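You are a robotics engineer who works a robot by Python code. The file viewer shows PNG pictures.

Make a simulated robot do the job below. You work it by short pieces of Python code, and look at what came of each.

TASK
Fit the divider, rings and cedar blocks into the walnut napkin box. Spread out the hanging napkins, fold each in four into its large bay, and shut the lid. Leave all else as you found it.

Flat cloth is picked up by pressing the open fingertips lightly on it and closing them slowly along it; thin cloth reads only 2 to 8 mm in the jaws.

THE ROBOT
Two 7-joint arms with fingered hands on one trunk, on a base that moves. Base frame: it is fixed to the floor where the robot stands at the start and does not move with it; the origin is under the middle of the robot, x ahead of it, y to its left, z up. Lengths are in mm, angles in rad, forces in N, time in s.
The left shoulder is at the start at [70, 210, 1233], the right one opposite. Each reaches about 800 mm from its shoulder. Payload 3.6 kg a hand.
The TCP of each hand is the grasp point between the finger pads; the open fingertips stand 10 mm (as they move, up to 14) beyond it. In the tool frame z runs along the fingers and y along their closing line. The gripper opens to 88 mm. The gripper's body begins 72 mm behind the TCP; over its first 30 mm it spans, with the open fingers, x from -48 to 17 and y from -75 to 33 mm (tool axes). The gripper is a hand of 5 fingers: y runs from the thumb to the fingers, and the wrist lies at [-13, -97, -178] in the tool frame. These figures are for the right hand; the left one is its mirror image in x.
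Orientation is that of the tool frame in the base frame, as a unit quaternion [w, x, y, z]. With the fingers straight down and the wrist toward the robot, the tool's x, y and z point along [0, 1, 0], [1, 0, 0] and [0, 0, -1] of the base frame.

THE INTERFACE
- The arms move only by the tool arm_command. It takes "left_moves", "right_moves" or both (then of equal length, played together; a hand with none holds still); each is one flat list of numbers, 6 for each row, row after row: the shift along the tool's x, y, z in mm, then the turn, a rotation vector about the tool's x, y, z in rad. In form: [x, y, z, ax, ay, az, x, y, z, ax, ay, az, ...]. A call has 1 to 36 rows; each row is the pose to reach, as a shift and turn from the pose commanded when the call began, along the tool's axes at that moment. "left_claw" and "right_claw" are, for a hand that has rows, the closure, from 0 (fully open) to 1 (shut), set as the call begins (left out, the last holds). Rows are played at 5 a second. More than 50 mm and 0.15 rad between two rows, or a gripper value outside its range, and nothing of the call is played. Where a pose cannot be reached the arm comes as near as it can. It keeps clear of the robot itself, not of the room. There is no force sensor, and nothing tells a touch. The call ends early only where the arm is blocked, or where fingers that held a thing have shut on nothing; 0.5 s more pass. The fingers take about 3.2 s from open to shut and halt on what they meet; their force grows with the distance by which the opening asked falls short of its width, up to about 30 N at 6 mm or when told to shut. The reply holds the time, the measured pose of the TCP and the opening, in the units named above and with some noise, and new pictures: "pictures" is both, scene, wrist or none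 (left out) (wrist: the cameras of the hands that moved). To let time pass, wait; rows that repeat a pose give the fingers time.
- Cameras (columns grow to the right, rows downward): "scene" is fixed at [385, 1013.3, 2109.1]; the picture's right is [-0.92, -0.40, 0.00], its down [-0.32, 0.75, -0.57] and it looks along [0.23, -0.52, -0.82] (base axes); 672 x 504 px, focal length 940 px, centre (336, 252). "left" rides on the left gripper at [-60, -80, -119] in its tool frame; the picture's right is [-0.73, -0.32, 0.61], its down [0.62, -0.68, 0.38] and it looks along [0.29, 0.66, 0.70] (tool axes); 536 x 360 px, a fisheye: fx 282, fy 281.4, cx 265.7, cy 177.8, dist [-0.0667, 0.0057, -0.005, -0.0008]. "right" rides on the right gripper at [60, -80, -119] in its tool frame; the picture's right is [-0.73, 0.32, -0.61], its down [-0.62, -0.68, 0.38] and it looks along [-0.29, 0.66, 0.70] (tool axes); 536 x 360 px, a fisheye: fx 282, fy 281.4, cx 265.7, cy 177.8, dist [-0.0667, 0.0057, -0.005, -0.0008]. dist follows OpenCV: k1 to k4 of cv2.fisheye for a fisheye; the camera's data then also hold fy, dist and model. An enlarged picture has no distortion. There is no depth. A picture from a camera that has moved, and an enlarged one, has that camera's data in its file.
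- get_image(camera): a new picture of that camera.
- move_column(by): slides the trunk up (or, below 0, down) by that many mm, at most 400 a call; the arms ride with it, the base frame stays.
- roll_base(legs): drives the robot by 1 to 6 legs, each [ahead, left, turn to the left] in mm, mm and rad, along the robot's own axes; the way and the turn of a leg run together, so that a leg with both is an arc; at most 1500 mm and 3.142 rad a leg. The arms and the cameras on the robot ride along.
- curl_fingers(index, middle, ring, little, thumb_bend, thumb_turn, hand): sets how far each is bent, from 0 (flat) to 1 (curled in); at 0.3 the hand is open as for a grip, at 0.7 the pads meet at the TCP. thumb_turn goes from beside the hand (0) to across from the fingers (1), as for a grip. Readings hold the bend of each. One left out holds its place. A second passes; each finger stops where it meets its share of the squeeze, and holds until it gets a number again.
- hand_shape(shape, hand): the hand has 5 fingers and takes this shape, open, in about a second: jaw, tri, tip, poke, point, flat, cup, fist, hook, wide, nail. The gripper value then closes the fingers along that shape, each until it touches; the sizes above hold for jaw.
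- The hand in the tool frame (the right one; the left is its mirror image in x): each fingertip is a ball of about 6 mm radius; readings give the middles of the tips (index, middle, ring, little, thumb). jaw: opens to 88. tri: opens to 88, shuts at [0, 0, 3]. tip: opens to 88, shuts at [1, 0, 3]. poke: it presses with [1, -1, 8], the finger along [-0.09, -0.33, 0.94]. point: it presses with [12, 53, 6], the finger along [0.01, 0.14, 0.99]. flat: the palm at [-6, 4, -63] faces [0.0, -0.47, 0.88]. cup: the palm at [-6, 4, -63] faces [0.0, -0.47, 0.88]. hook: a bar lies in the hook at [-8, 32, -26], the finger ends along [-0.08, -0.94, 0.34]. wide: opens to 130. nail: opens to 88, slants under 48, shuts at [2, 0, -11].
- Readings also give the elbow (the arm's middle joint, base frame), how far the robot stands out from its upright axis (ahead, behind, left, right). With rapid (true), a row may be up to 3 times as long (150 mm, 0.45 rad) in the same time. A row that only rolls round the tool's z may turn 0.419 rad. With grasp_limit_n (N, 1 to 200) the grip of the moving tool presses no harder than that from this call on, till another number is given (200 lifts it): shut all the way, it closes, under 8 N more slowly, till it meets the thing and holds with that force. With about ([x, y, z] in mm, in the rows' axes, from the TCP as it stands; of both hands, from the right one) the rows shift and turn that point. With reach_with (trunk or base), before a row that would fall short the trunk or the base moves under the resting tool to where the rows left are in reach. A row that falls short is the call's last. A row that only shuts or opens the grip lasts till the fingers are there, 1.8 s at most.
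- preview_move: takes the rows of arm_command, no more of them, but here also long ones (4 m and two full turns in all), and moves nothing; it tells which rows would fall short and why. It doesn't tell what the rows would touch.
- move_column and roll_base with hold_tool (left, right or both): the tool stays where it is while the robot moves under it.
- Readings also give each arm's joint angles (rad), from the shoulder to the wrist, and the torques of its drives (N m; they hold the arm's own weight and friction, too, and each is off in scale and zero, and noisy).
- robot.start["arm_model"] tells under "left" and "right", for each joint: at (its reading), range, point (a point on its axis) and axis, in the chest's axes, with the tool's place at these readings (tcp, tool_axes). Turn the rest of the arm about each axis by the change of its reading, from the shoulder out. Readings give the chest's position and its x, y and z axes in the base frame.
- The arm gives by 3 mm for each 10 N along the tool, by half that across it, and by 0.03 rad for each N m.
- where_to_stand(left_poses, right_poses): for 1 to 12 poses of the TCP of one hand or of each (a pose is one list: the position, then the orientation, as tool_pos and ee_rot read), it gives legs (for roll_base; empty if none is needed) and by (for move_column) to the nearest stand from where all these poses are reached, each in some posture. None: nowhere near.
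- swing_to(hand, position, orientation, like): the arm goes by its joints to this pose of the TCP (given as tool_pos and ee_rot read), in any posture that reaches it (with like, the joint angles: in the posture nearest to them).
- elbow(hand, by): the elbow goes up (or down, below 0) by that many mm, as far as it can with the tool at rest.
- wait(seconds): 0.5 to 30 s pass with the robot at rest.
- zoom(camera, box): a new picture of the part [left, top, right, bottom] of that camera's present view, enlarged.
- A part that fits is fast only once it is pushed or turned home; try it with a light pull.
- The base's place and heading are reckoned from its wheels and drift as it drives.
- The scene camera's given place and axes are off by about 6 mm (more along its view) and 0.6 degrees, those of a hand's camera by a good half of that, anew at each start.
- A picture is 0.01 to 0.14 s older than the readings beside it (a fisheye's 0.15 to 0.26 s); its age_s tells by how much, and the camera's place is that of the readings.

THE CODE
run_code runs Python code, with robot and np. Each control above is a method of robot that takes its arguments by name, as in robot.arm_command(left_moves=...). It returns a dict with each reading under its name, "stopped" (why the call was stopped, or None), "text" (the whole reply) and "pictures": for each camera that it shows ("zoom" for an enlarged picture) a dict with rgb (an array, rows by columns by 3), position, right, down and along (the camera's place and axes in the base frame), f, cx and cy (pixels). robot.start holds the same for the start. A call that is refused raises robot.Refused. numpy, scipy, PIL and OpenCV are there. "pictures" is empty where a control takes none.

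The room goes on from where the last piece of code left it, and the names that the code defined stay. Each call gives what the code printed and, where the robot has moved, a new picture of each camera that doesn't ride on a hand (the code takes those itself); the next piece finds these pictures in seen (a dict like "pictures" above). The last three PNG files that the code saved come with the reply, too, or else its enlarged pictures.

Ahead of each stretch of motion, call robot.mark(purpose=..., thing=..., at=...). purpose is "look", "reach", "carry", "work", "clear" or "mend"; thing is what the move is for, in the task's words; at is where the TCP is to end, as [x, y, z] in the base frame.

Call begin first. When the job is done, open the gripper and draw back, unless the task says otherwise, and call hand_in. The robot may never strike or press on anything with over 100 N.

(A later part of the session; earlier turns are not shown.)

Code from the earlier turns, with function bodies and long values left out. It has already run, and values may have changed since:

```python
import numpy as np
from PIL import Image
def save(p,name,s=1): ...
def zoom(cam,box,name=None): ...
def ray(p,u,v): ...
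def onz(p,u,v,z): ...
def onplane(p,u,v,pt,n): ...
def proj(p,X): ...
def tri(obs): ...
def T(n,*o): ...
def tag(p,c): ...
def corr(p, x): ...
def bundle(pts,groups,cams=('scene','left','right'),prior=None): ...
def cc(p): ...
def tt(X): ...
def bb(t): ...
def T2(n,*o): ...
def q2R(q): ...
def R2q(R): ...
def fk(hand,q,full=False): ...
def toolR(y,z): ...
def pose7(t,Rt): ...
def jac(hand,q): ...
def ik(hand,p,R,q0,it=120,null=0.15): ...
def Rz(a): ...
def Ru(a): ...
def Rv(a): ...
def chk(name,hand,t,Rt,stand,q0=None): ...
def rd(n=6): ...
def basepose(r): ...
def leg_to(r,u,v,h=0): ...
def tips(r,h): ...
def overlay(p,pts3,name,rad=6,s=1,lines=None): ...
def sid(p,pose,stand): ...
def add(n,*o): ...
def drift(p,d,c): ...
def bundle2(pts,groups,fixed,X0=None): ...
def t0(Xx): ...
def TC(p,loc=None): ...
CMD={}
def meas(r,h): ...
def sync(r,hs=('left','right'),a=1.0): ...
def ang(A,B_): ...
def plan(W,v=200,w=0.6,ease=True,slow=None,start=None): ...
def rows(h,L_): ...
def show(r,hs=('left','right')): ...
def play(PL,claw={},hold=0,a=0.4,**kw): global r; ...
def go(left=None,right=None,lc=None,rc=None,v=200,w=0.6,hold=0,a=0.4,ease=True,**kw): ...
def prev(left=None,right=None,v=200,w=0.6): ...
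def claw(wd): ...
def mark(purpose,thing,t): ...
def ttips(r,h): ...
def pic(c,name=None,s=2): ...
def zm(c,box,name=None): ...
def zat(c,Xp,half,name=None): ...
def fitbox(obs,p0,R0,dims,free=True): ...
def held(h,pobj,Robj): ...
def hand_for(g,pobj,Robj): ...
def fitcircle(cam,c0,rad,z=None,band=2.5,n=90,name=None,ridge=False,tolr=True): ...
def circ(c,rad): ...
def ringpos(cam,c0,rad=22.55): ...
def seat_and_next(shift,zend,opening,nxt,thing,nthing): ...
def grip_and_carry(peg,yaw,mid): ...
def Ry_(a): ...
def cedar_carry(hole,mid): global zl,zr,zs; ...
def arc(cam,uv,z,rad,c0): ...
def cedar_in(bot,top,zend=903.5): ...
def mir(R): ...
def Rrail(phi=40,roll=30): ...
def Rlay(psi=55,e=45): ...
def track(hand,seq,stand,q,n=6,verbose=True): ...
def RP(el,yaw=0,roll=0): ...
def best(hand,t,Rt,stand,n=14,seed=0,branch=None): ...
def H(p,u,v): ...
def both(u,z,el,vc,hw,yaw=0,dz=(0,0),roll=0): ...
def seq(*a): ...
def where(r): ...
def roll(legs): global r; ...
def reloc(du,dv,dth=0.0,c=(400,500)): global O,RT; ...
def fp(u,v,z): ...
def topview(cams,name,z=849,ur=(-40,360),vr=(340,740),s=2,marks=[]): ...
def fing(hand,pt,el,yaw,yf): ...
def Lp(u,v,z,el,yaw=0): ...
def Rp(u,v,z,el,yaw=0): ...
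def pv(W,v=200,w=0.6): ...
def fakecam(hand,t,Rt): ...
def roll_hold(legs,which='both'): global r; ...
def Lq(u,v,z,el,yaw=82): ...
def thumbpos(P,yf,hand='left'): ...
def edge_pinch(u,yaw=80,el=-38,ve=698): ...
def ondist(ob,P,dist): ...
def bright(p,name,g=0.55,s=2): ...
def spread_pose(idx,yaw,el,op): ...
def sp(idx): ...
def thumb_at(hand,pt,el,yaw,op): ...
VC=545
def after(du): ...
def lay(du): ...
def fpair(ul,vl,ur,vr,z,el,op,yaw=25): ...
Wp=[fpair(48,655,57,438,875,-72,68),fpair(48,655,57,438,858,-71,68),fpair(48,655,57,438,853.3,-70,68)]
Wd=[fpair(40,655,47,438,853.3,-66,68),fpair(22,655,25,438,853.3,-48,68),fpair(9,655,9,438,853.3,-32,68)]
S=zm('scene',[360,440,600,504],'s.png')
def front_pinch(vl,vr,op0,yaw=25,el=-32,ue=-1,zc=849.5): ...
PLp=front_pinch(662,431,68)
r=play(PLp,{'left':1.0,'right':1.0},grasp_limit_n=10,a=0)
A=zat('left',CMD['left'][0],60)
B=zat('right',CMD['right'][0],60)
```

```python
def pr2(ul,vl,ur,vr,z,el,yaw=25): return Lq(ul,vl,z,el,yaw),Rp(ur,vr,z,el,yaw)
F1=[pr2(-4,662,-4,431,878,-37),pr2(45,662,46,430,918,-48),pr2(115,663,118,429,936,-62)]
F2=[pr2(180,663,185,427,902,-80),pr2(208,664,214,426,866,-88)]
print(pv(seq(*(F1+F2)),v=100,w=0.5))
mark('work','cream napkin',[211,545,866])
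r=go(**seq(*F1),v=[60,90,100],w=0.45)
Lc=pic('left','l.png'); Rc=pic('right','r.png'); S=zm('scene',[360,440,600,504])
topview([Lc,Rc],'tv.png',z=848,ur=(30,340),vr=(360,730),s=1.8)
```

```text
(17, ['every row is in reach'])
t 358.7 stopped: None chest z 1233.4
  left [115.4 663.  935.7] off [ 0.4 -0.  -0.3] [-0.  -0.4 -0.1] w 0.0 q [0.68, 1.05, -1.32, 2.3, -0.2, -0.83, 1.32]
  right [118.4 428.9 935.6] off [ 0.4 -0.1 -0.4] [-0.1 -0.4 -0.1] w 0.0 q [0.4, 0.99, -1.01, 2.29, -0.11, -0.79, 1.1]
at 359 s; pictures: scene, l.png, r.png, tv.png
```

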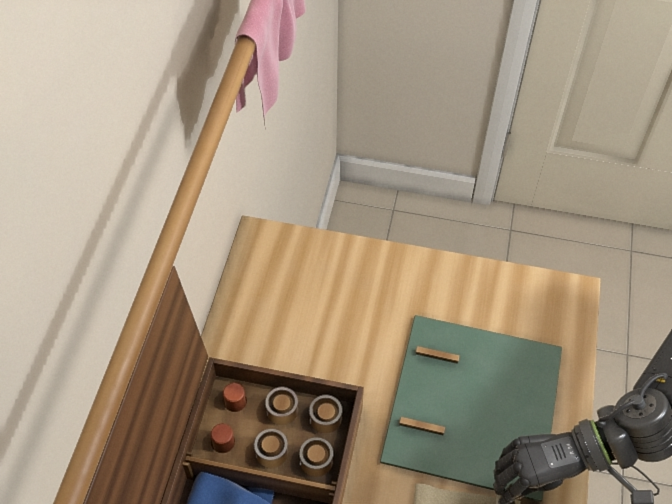

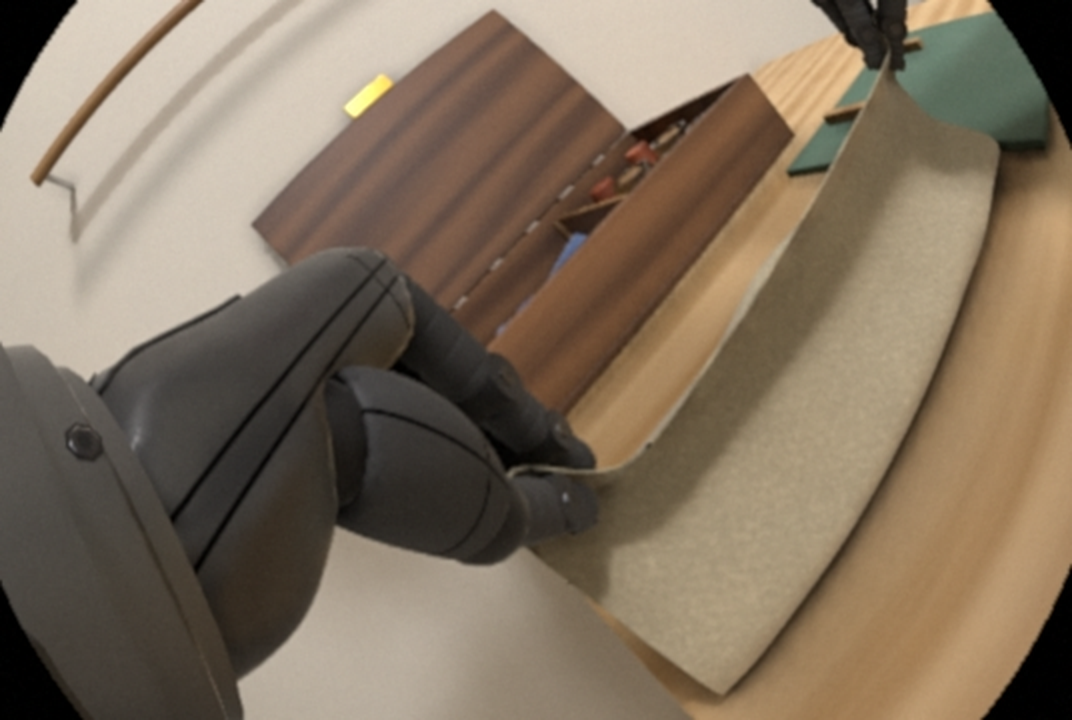

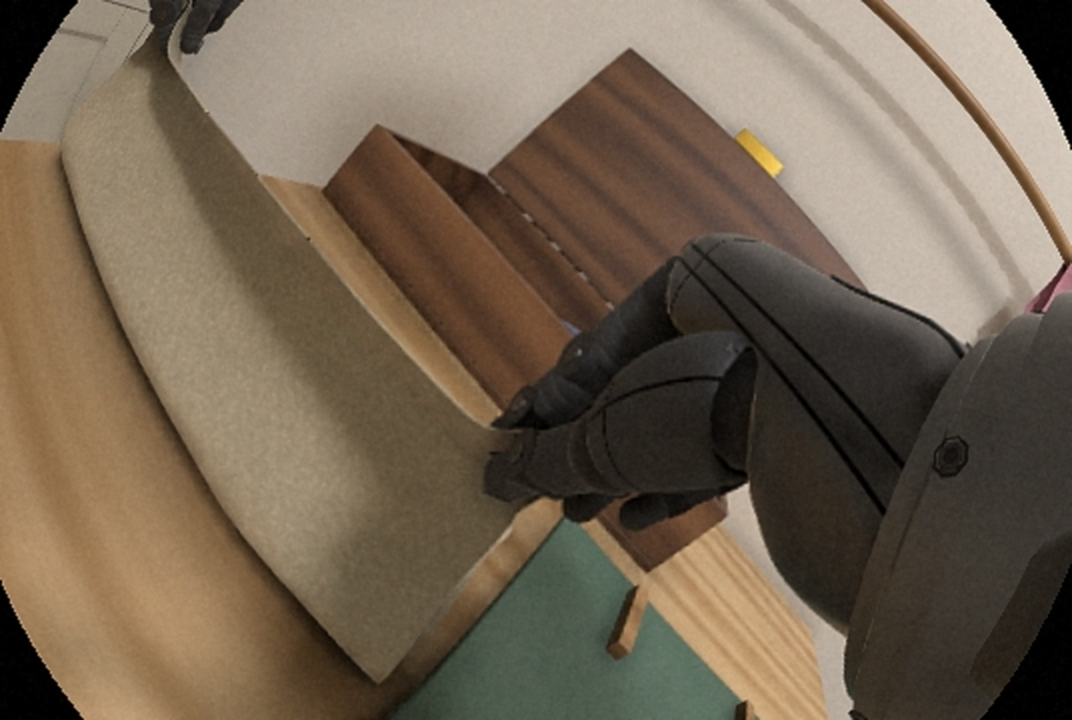

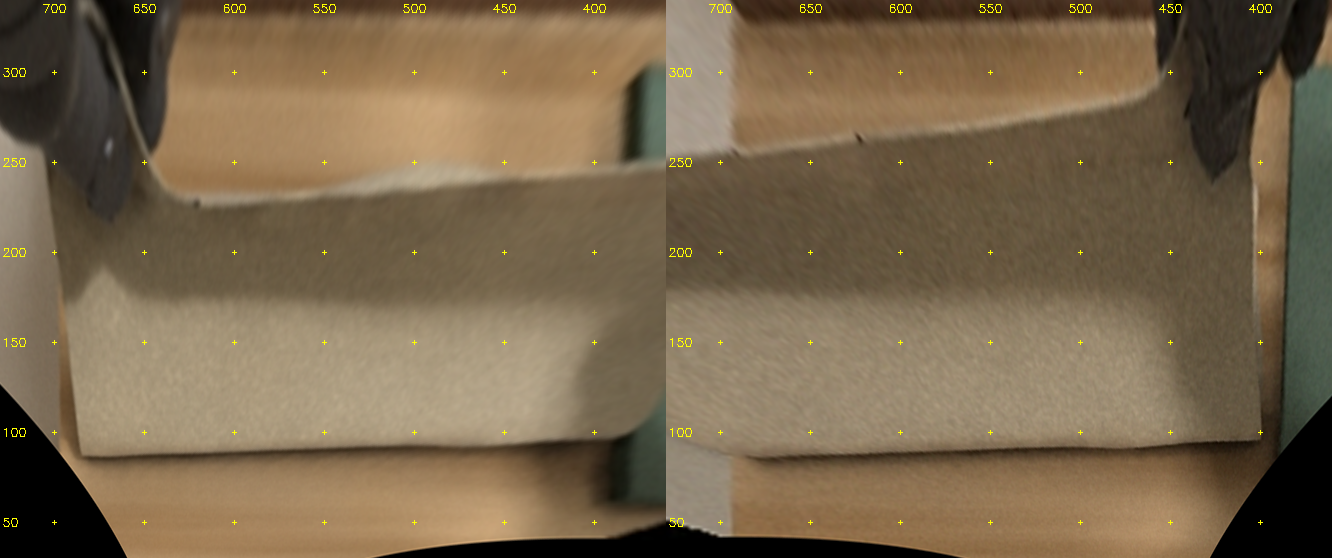

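```python
F2=[pr2(181,662,185,428,902,-80),pr2(210,662,215,427,866,-88)]
r=go(**seq(*F2),v=[90,60],w=0.45)
Lc=pic('left','l.png'); Rc=pic('right','r.png'); S=zm('scene',[380,440,500,504],'s.png')
```

```text
t 361.3 stopped: None chest z 1234.7
  left [209.8 661.4 866.2] off [-0.2 -0.6  0.2] [-0.2  0.1 -0.3] w 0.0 q [1.05, 0.74, -1.5, 1.72, 0.66, -0.82, 0.82]
  right [215.  427.2 866.5] off [0.  0.2 0.5] [ 0.  -0.2  0.1] w 0.0 q [0.85, 0.71, -1.21, 1.7, 0.65, -0.91, 0.62]
at 362 s; pictures: scene, l.png, r.png, s.png
```

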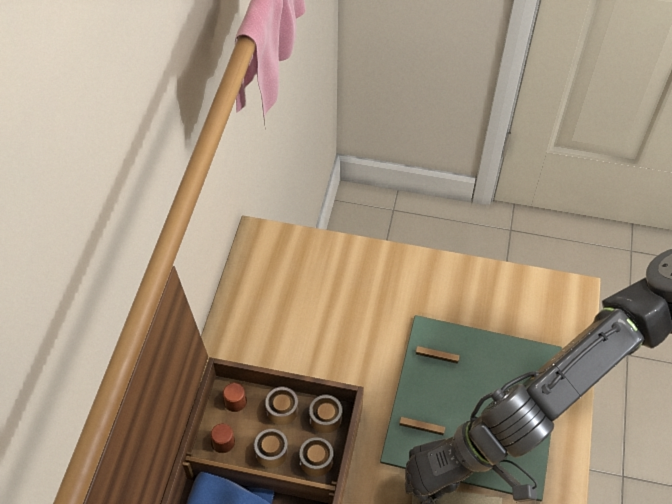

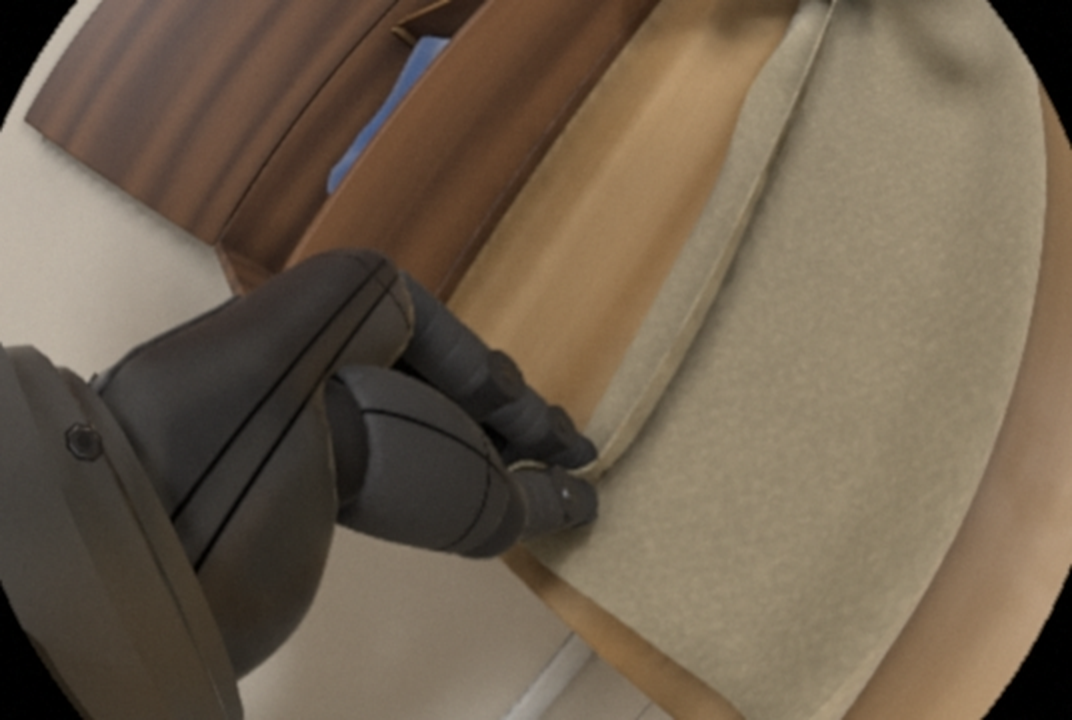

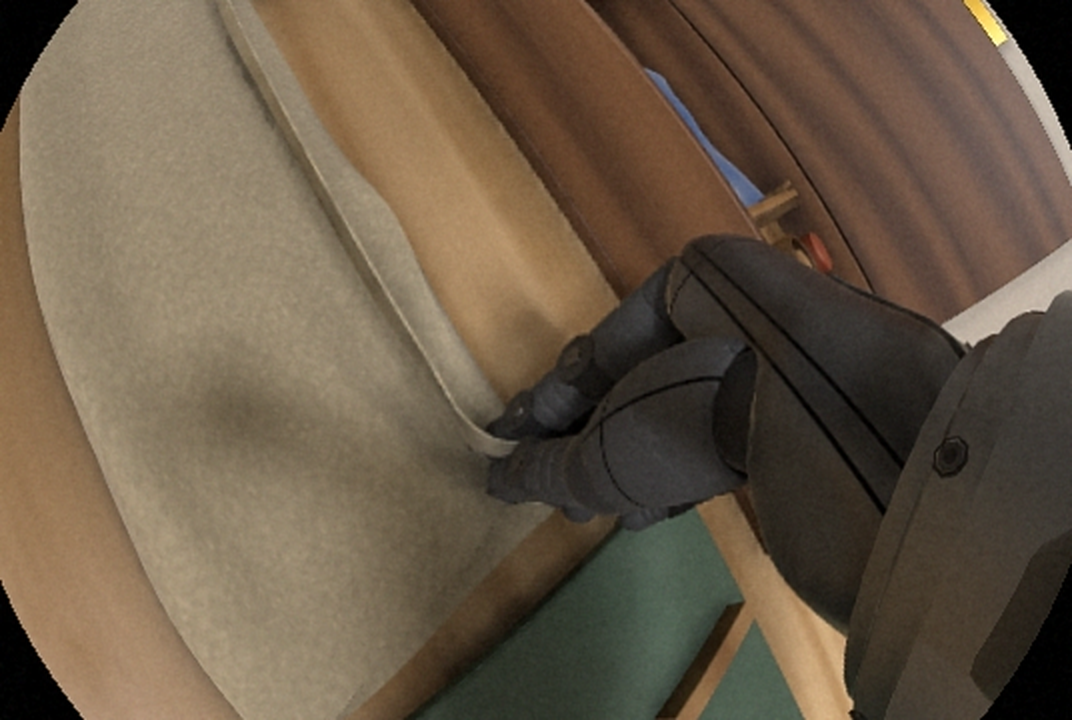

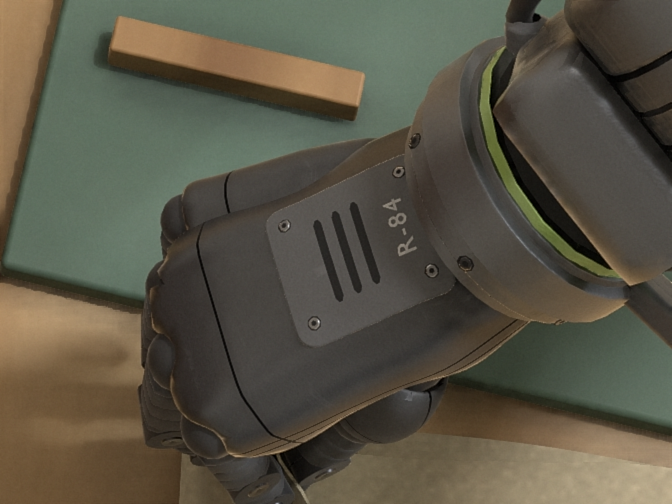

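```python
mark('clear','cream napkin',[225,545,930])
F3=[pr2(211,662,216,427,866,-88),pr2(245,664,250,425,868,-88),pr2(250,664,254,425,895,-86),pr2(232,668,236,422,945,-82)]
r=go(**seq(*F3),lc=claw(34),rc=claw(34),v=[2,40,60,100],w=0.45)
Lc=pic('left','l.png'); Rc=pic('right','r.png')
topview([Lc,Rc],'tv.png',z=850,ur=(30,340),vr=(360,730),s=1.8)
```

```text
t 367.1 stopped: None chest z 1234.2
  left [232.4 668.1 944.3] off [ 0.4  0.1 -0.7] [0.  0.3 0.1] w 33.4 q [1.16, 0.81, -1.44, 1.82, 0.72, -0.86, 0.8]
  right [236.4 422.2 944.3] off [ 0.4  0.2 -0.7] [-0.1  0.3  0. ] w 31.5 q [0.95, 0.77, -1.16, 1.8, 0.72, -0.95, 0.62]
at 367 s; pictures: scene, l.png, r.png, tv.png
```

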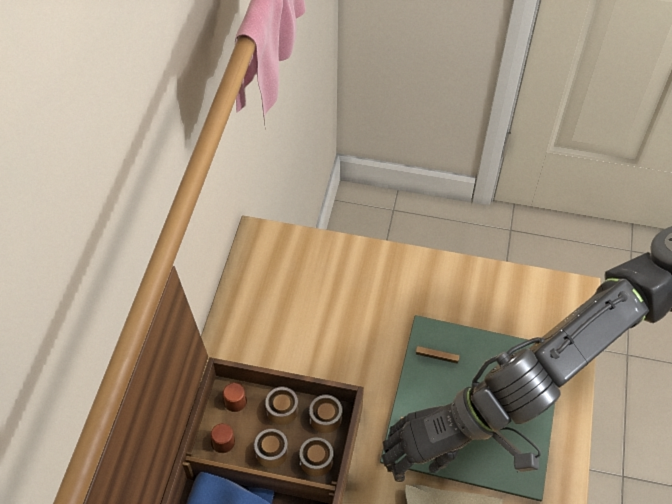

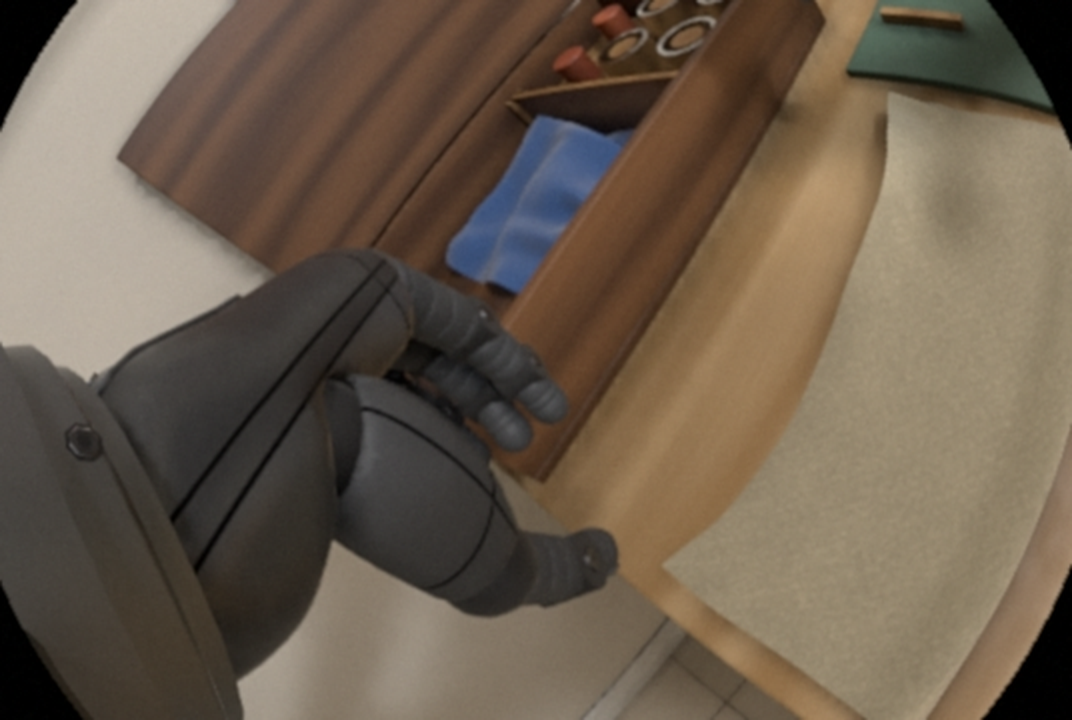

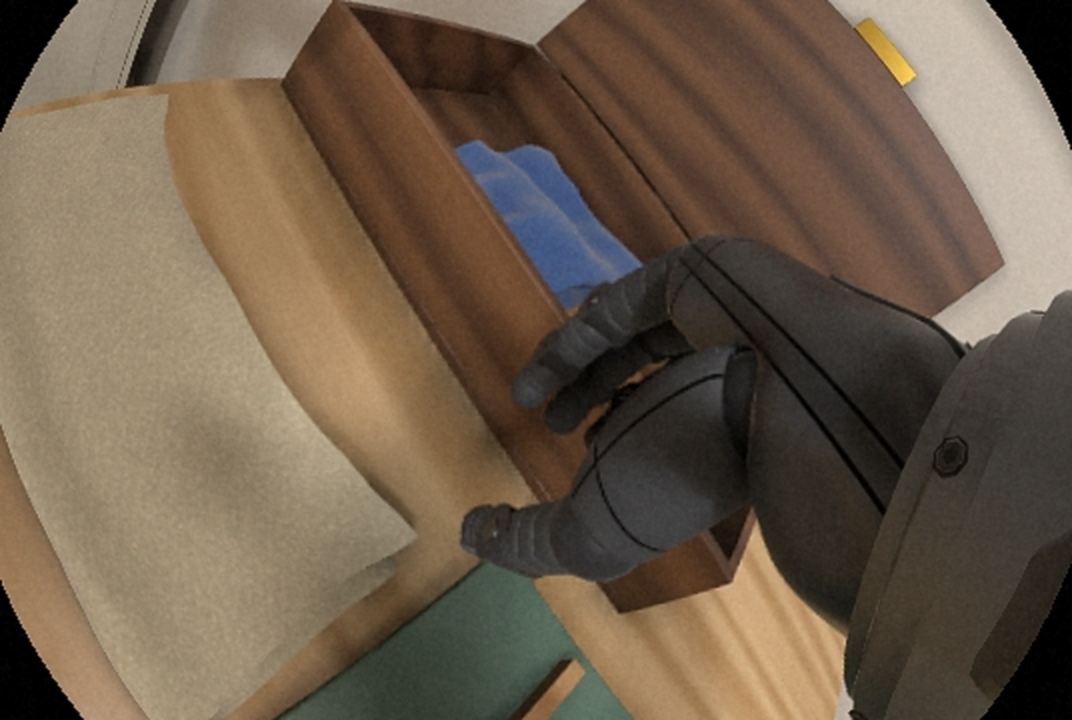

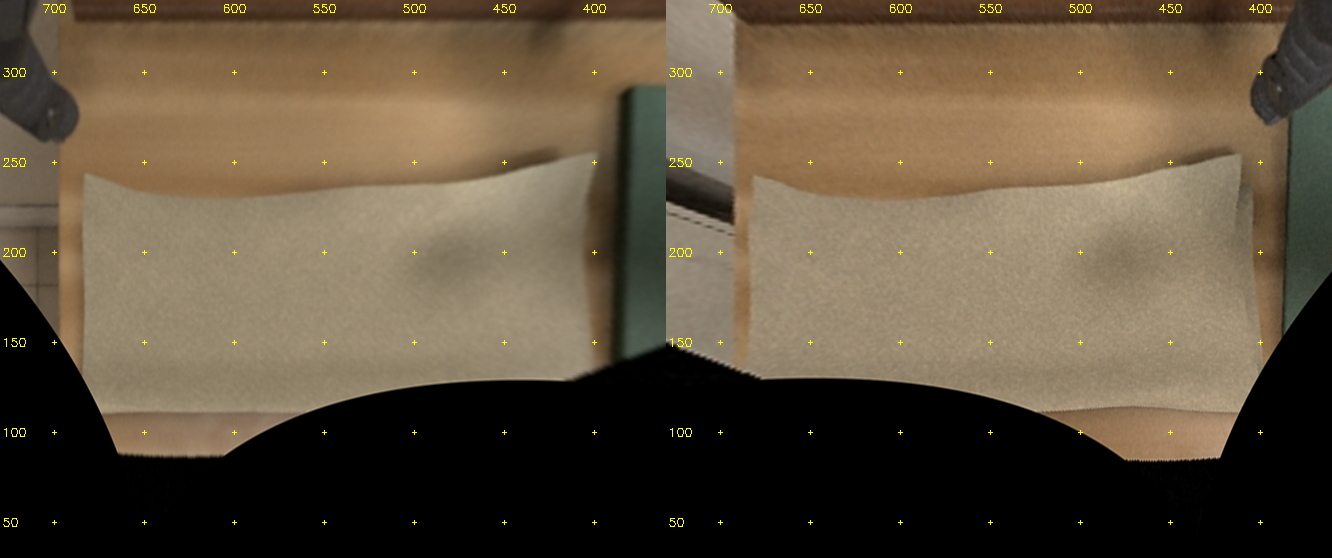

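```python
def turn_pose(th,C,y0,d=20,z=853.6,el=-88.7):
    "right hand, spread, riding with the strip: th = turn so far (deg, clockwise), C = strip centre, TCP d mm toward the right end"
    R_=RP(el,y0-th); p=np.array([C[0],C[1],0.])+Rz(-th)@np.array([-2,-d,0.]); p[2]=z-(R_@np.array([-2,49.5,2.5]))[2]
    return (p,R_)
C0=np.array([174,543.]); C1=np.array([115,549.])
def turn_path(y0,C0,C1): return [turn_pose(th,C0+(C1-C0)*s+[0,9*np.sin(np.pi*s**0.7)],y0) for th,s in ((11,.12),(25,.28),(45,.5),(68,.76),(90,1))]
for y0 in (90,100,110):
    T0=turn_pose(0,C0,y0); Wt=[(T0[0]+[25,-45,75],RP(-86,y0-30)),(T0[0]+[0,0,28],T0[1]),(T0[0]+[0,0,5],T0[1]),T0]
    print(y0,T0[0],pv({'right':Wt+turn_path(y0,C0,C1)},v=120))
```

```text
90 [172. 523. 855.] (29, ['every row is in reach'])
100 [172. 523. 855.] (30, ['every row is in reach'])
110 [172. 523. 855.] (32, ['every row is in reach'])
at 367 s; pictures: scene
```

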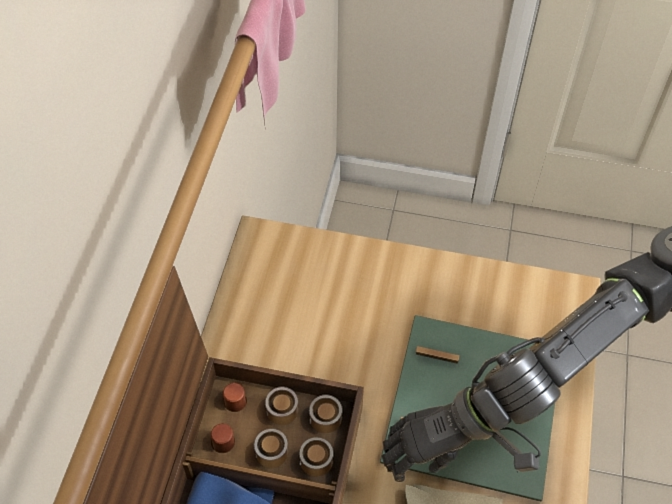

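```python
y0=100; T0=turn_pose(0,C0,y0); Wt=[(T0[0]+[25,-45,75],RP(-86,y0-30)),(T0[0]+[0,0,28],T0[1]),(T0[0]+[0,0,5],T0[1]),T0]
TP=turn_path(y0,C0,C1)
mark('work','cream napkin',TP[-1][0])
r=go(right=Wt,rc=0.0,v=[120,90,50,20],w=0.6,a=0); print(ttips(r,'right')[[0,1,2,4]])
if not r['stopped']:
    r=go(right=TP,v=80,w=0.45,a=0); print(ttips(r,'right')[[0,1,2,4]])
Lc=pic('left','l.png'); Rc=pic('right','r.png')
topview([Lc,Rc],'tv.png',z=850,ur=(-30,340),vr=(380,730),s=1.8)
```

```text
t 371.1 stopped: None chest z 1233.4
  right [172.4 523.9 857.8] off [0.4 0.9 2.8] [-0.1 -0.2 -0.2] w 85.4 q [1.01, 0.43, -1.3, 1.28, 1.67, -1.08, -1.12]
[[159.3 571.4 857. ]
 [172.5 575.4 855.8]
 [186.8 576.8 858.6]
 [181.1 473.9 856.5]]
t 375.6 stopped: None chest z 1234.2
  right [ 95.7 552.1 858. ] off [0.7 1.1 3. ] [-0.2  0.1  0.1] w 74.8 q [0.94, 0.44, -1.59, 1.97, 0.27, -1.42, 1.43]
[[143.2 565.4 857.3]
 [144.8 551.7 856.2]
 [148.6 538.  858.8]
 [ 49.5 545.8 855.4]]
at 376 s; pictures: scene, l.png, r.png, tv.png
```

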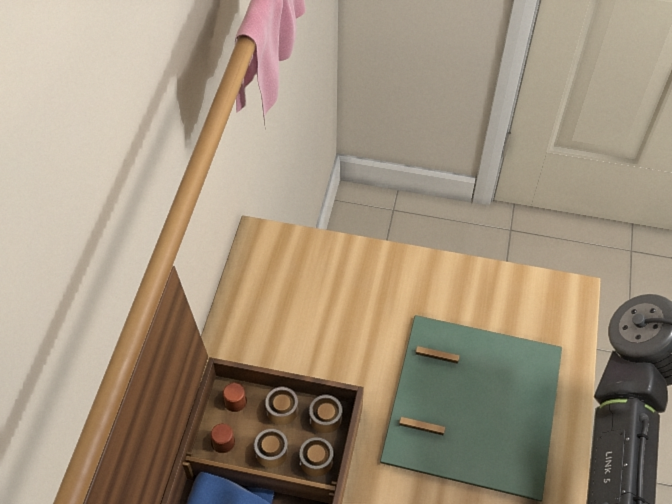

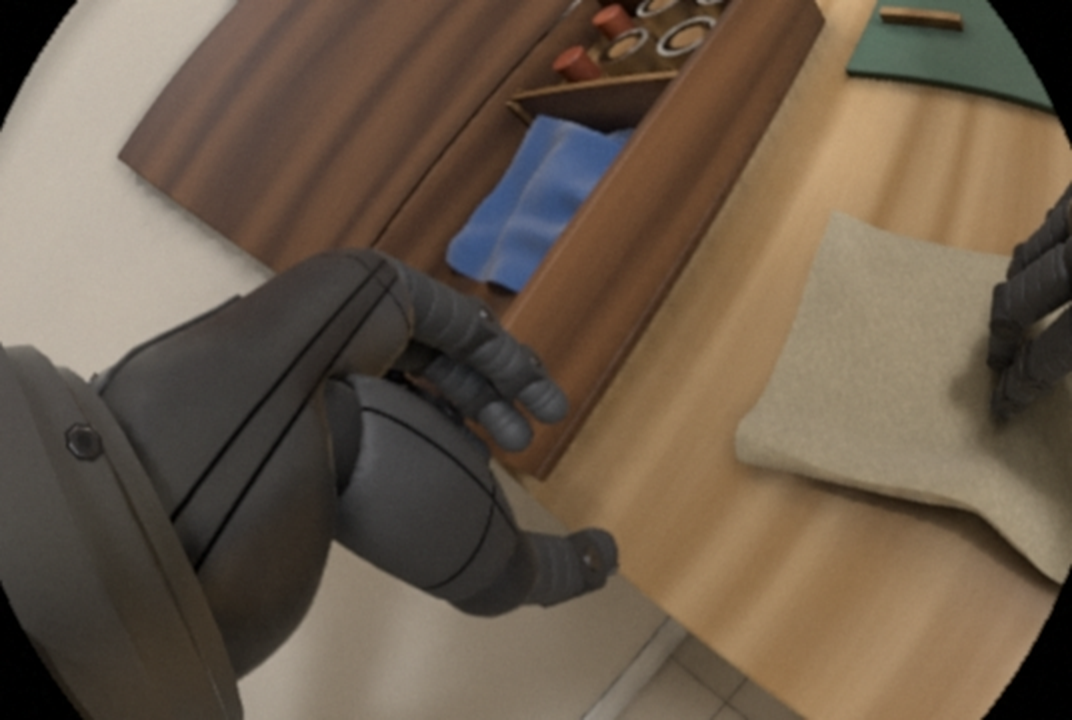

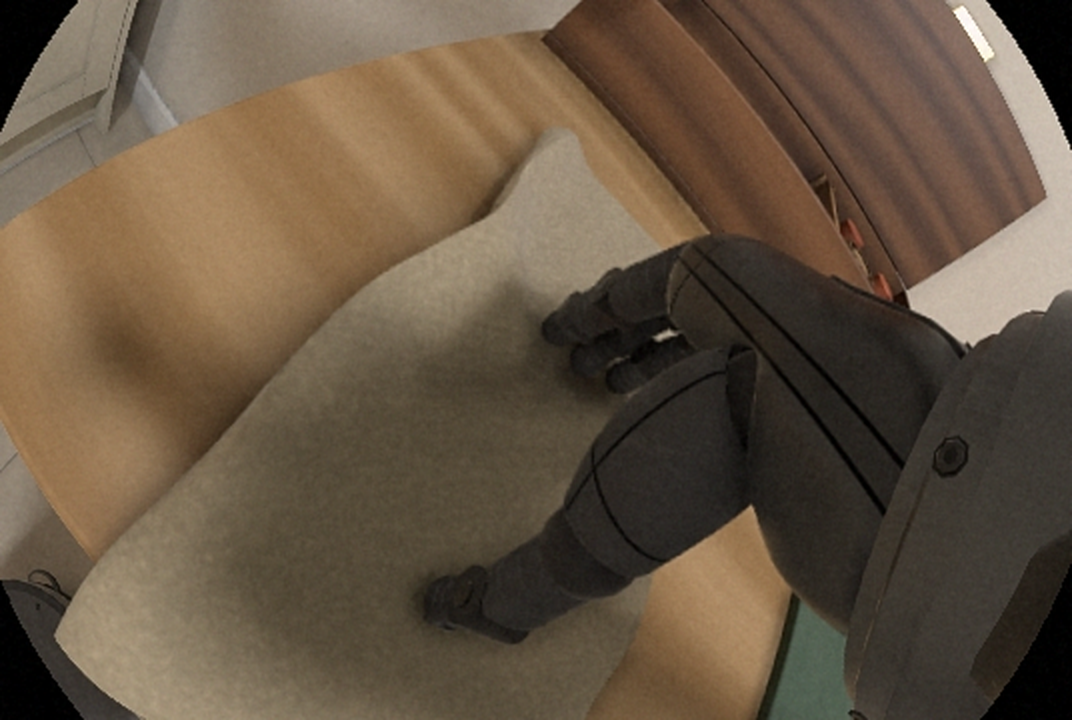

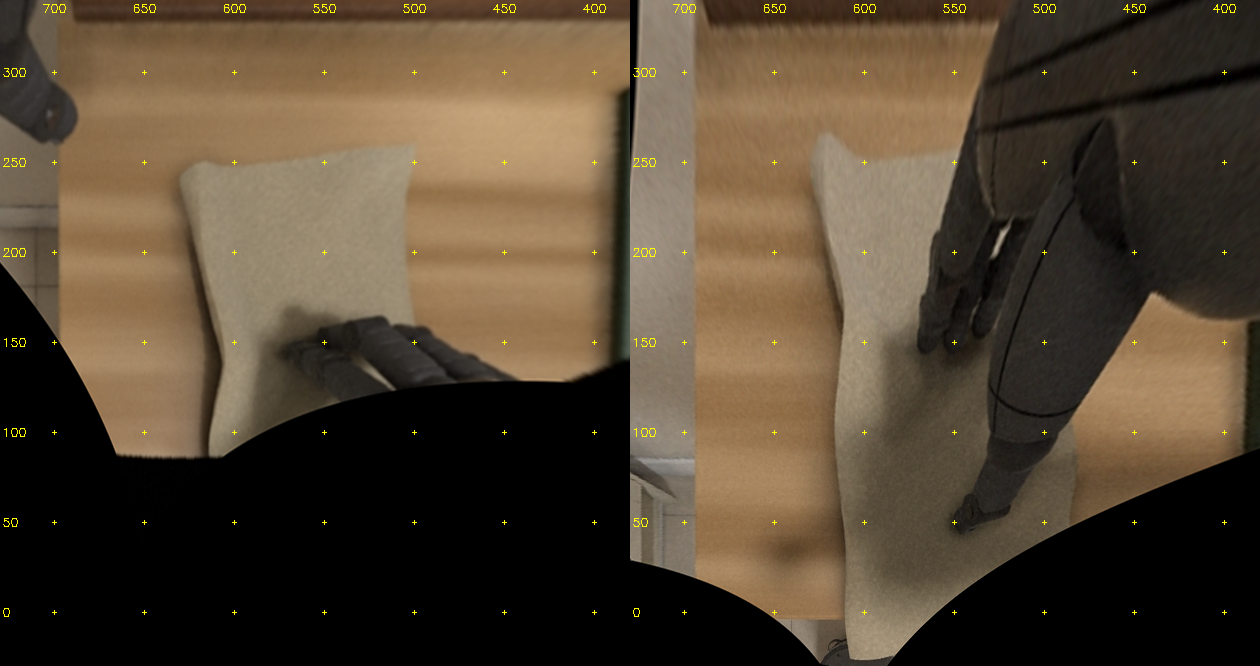

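```python
CMDr=CMD['right']
def rowsP(PL,idx): return [ (PL['left'][i],PL['right'][i]) for i in idx]
for yaw in (25,32,40):
  for hw_ in (42,48):
    WL=[Lq(215,664,946,-80,25),Lq(110,645,935,-62,yaw),Lq(-22,549+hw_+10,872,-40,yaw)]
    WR=[(CMDr[0]+[0,0,22],CMDr[1]),Rp(55,520,905,-68,yaw-5),Rp(-22,549-hw_-10,872,-40,yaw)]
    PLp=front_pinch(549+hw_,549-hw_,45,yaw=yaw)
    ex=rowsP(PLp,[0,-1])+[both(20,900,-40,549,hw_,yaw),both(130,1040,-52,555,hw_,yaw),both(250,1175,-58,570,hw_,yaw)]
    print(yaw,hw_,pv({'left':WL+[e[0] for e in ex],'right':WR+[e[1] for e in ex]},v=150))
```

```text
25 42 (28, ['every row is in reach'])
25 48 (28, ['every row is in reach'])
32 42 (30, ['every row is in reach'])
32 48 (30, ['every row is in reach'])
40 42 (32, ['every row is in reach'])
40 48 (32, ['every row is in reach'])
at 379 s; pictures: scene
```

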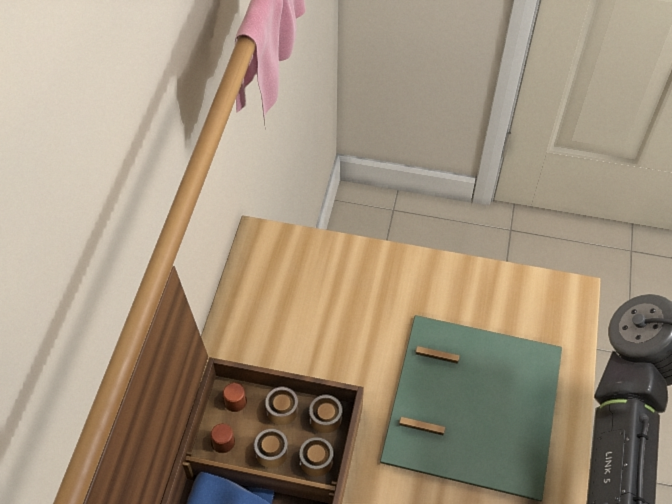

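```python
yaw=28
mark('reach','cream napkin',[-8,549,857])
r=go(left=[Lq(222,666,945,-81,25)],right=[(CMDr[0]+[0,0,18],CMDr[1])],v=60,a=0)
WL=[Lq(110,645,938,-64,yaw),Lq(0,612,905,-52,yaw),Lq(-45,603,882,-48,yaw)]
WR=[Rp(60,525,905,-72,yaw-8),Rp(-10,500,900,-55,yaw),Rp(-45,495,882,-48,yaw)]
r=go(left=WL,right=WR,lc=claw(56),rc=claw(56),v=[150,140,90],w=0.55)
Lc=pic('left','l.png'); Rc=pic('right','r.png')
topview([Lc,Rc],'tv.png',z=848,ur=(-60,120),vr=(450,650),s=3)
```

```text
t 380.5 stopped: None chest z 1234.5
  left [221.6 666.2 944.4] off [-0.4  0.2 -0.6] [-0.  -0.1 -0. ] w 33.4 q [1.13, 0.83, -1.43, 1.88, 0.66, -0.86, 0.85]
  right [ 94.8 551.4 872.1] off [-0.2  0.4 -0.9] [-0.3 -0.2  0. ] w 85.8 q [1.08, 0.44, -1.7, 2.01, 0.34, -1.42, 1.54]
t 383.9 stopped: None chest z 1233.7
  left [-46.  602.5 881.6] off [-1.  -0.5 -0.4] [-0.2 -0.  -0.1] w 55.9 q [0.15, 0.92, -1.51, 2.31, -1.26, -0.99, 1.66]
  right [-45.3 494.7 881.9] off [-0.3 -0.3 -0.1] [-0.2 -0.  -0.2] w 56.1 q [0.46, 0.89, -1.86, 2.31, -1.21, -1.19, 1.72]
at 384 s; pictures: scene, l.png, r.png, tv.png
```

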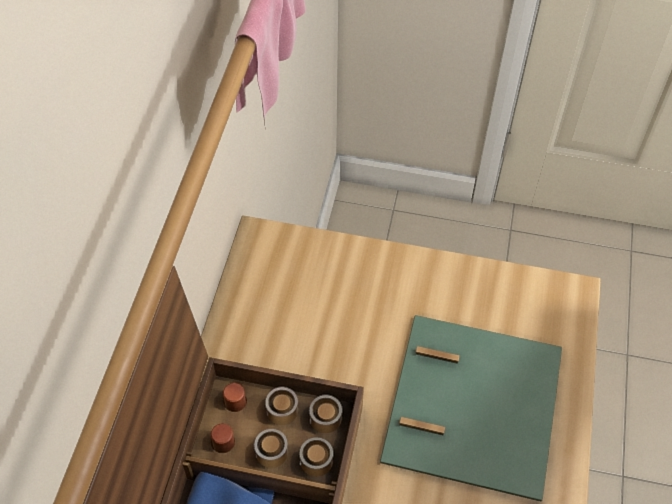

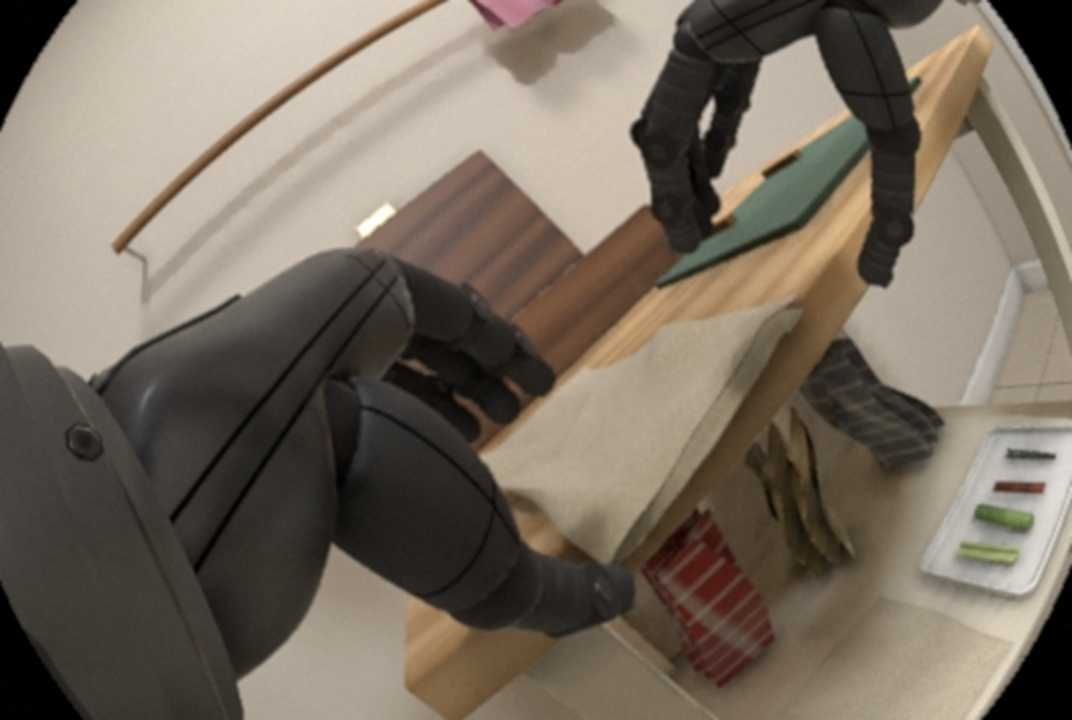

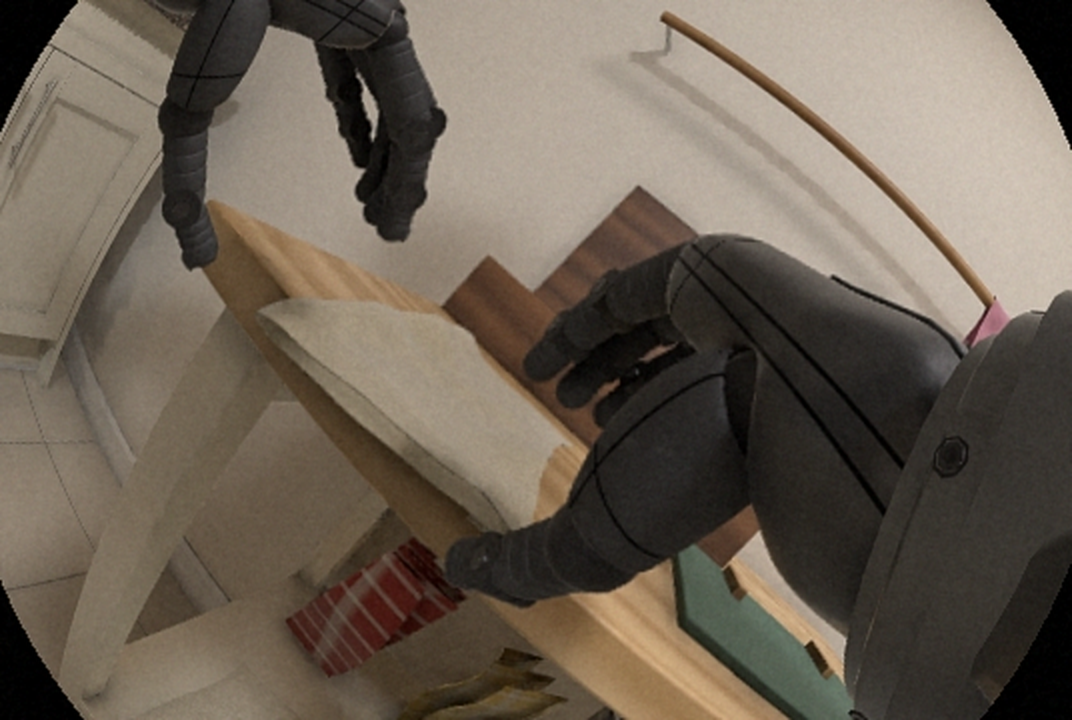

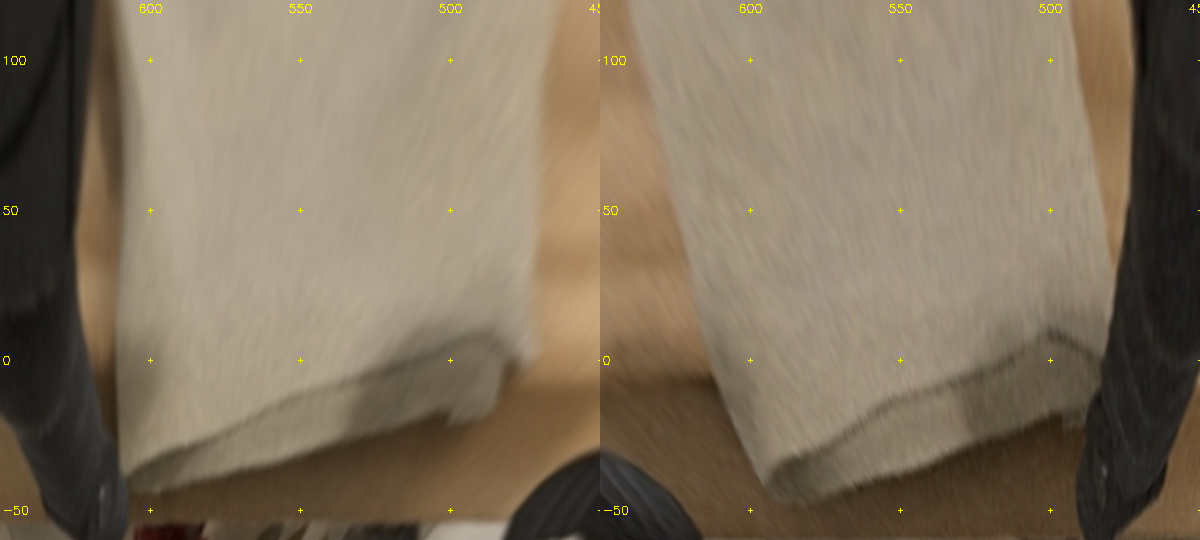

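```python
A=zm('left',[280,130,440,290]); B=zm('right',[120,130,290,300])
bright(A,'a.png',g=0.9); bright(B,'b.png',g=0.9)
```

```text
at 384 s; pictures: a.png, b.png
```

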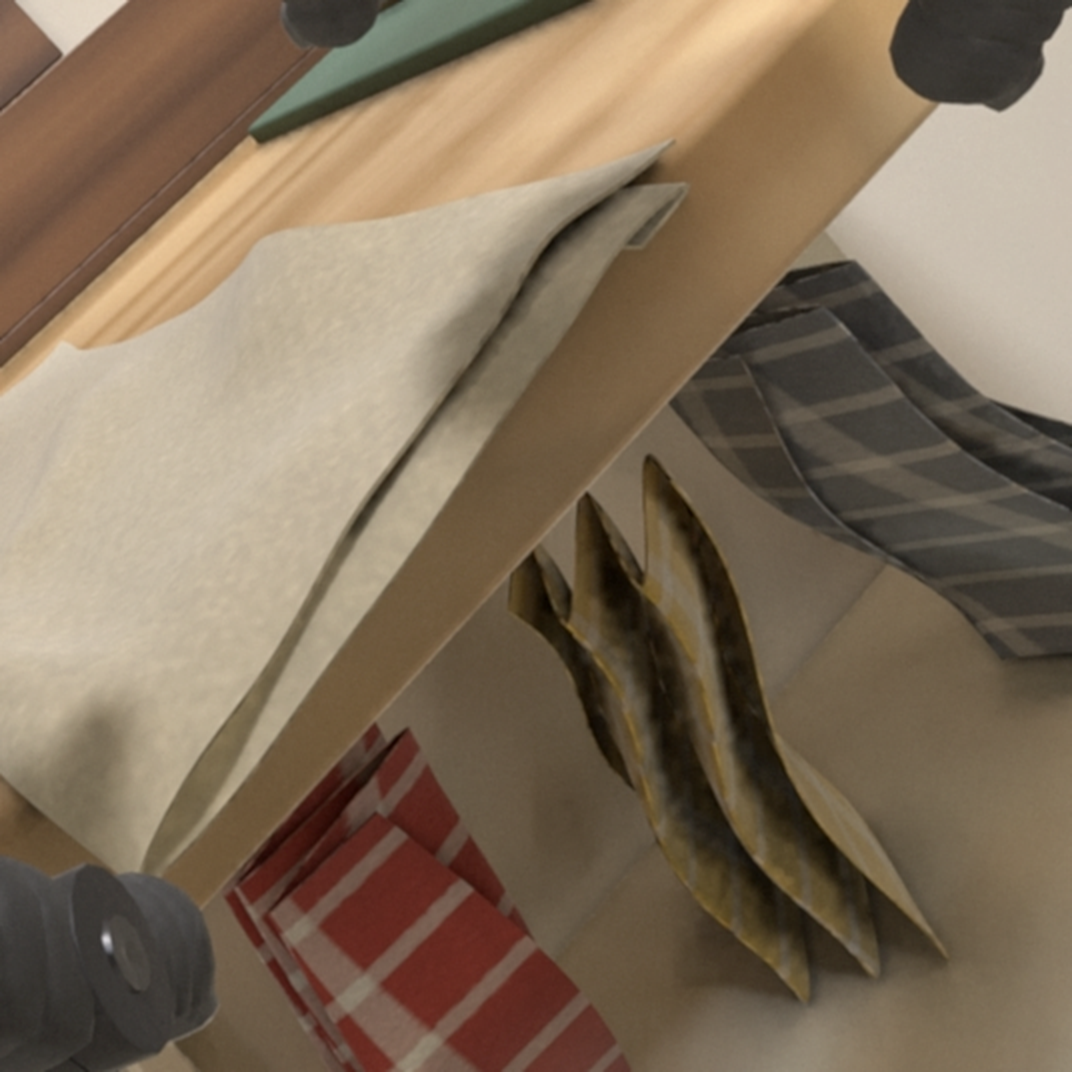

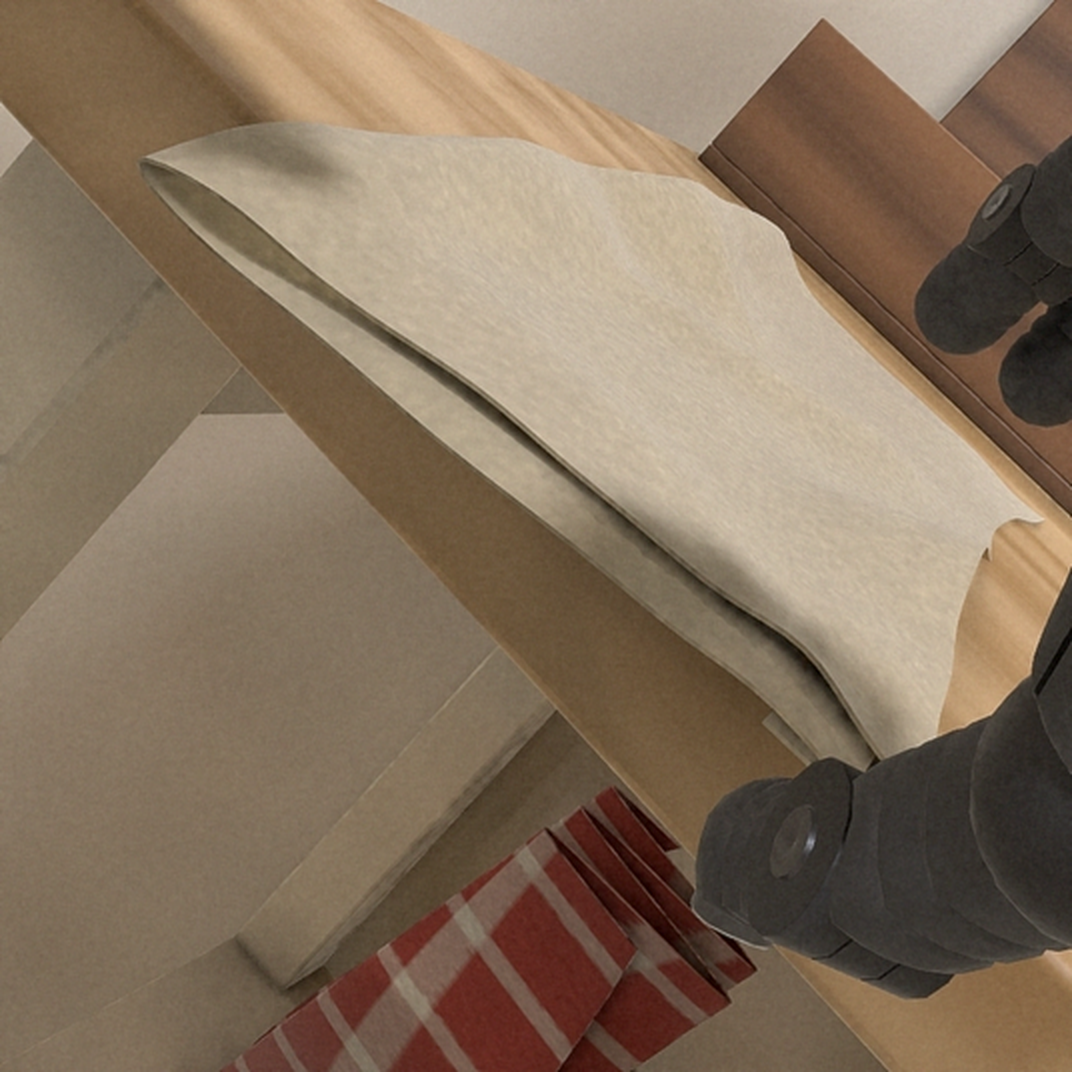

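```python
print('tube end',tri([H(A,143,872),H(B,141,163)]))
print('tuck tip',tri([H(A,640,248),H(B,763,722)]))
def onu(ob,u): o,d=ray(*ob); return o+d*(u-o[0])/d[0]
# upper edge kink and lower edge by epipolar search
def match(obA,curveB,camB):
    best=None
    C=np.array(curveB,float); ts=np.linspace(0,len(C)-1,400); P=np.stack([np.interp(ts,range(len(C)),C[:,k]) for k in (0,1)],1)
    res=[tri([obA,H(camB,*p)]) for p in P[::4]]; i=int(np.argmin([x[1][0] for x in res])); return np.round(res[i][0],1),res[i][1]
upB=[(141,163),(300,262),(450,368),(600,490),(720,590),(800,648),(877,757)]
loB=[(150,185),(300,327),(450,455),(600,570),(700,650),(775,712),(815,752)]
for p in [(200,760),(350,520),(480,345),(560,228),(620,185)]: print('upper',match(H(A,*p),upB,B))
for p in [(250,775),(400,570),(520,395),(610,270),(660,210)]: print('lower',match(H(A,*p),loB,B))
for u in (-10,-20,-30): print(u,'upper corner',onu(H(A,675,140),u),'lower bend',onu(H(A,688,185),u))
print('table edge',[onz(*H(A,*p),847) for p in [(780,60),(720,120)]],[onz(*H(B,*p),847) for p in [(150,30),(230,105)]])
```

```text
tube end (array([-25.2, 607.6, 840.3]), [0.8, 0.8])
tuck tip (array([-14.2, 496.2, 845.1]), [0.2, 0.2])
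upper (array([-13.3, 591.9, 840.3]), [0.1, 0.1])
upper (array([ -9.4, 553.7, 846.3]), [0.1, 0.1])
upper (array([ -7.6, 521.2, 849.6]), [0.0, 0.0])
upper (array([ -8. , 499.8, 853.2]), [0.1, 0.1])
upper (array([-27.7, 501.6, 858.8]), [0.0, 0.0])
lower (array([-20.1, 589.4, 837.2]), [0.0, 0.0])
lower (array([-12.7, 554.2, 837.8]), [0.0, 0.0])
lower (array([-13.3, 524.4, 842.8]), [0.0, 0.0])
lower (array([-14.2, 502. , 846.2]), [0.0, 0.0])
lower (array([-18.3, 492.8, 848.6]), [0.0, 0.0])
-10 upper corner [-10.  477.5 851. ] lower bend [-10.  480.7 844.8]
-20 upper corner [-20.  485.2 854.8] lower bend [-20.  488.1 849. ]
-30 upper corner [-30.  492.8 858.6] lower bend [-30.  495.6 853.1]
table edge [array([ -7.7, 453. , 847. ]), array([ -7.1, 467.2, 847. ])] [array([ -8.3, 633.5, 847. ]), array([ -5.6, 617.2, 847. ])]
at 384 s; pictures: none, as the robot has not moved
```

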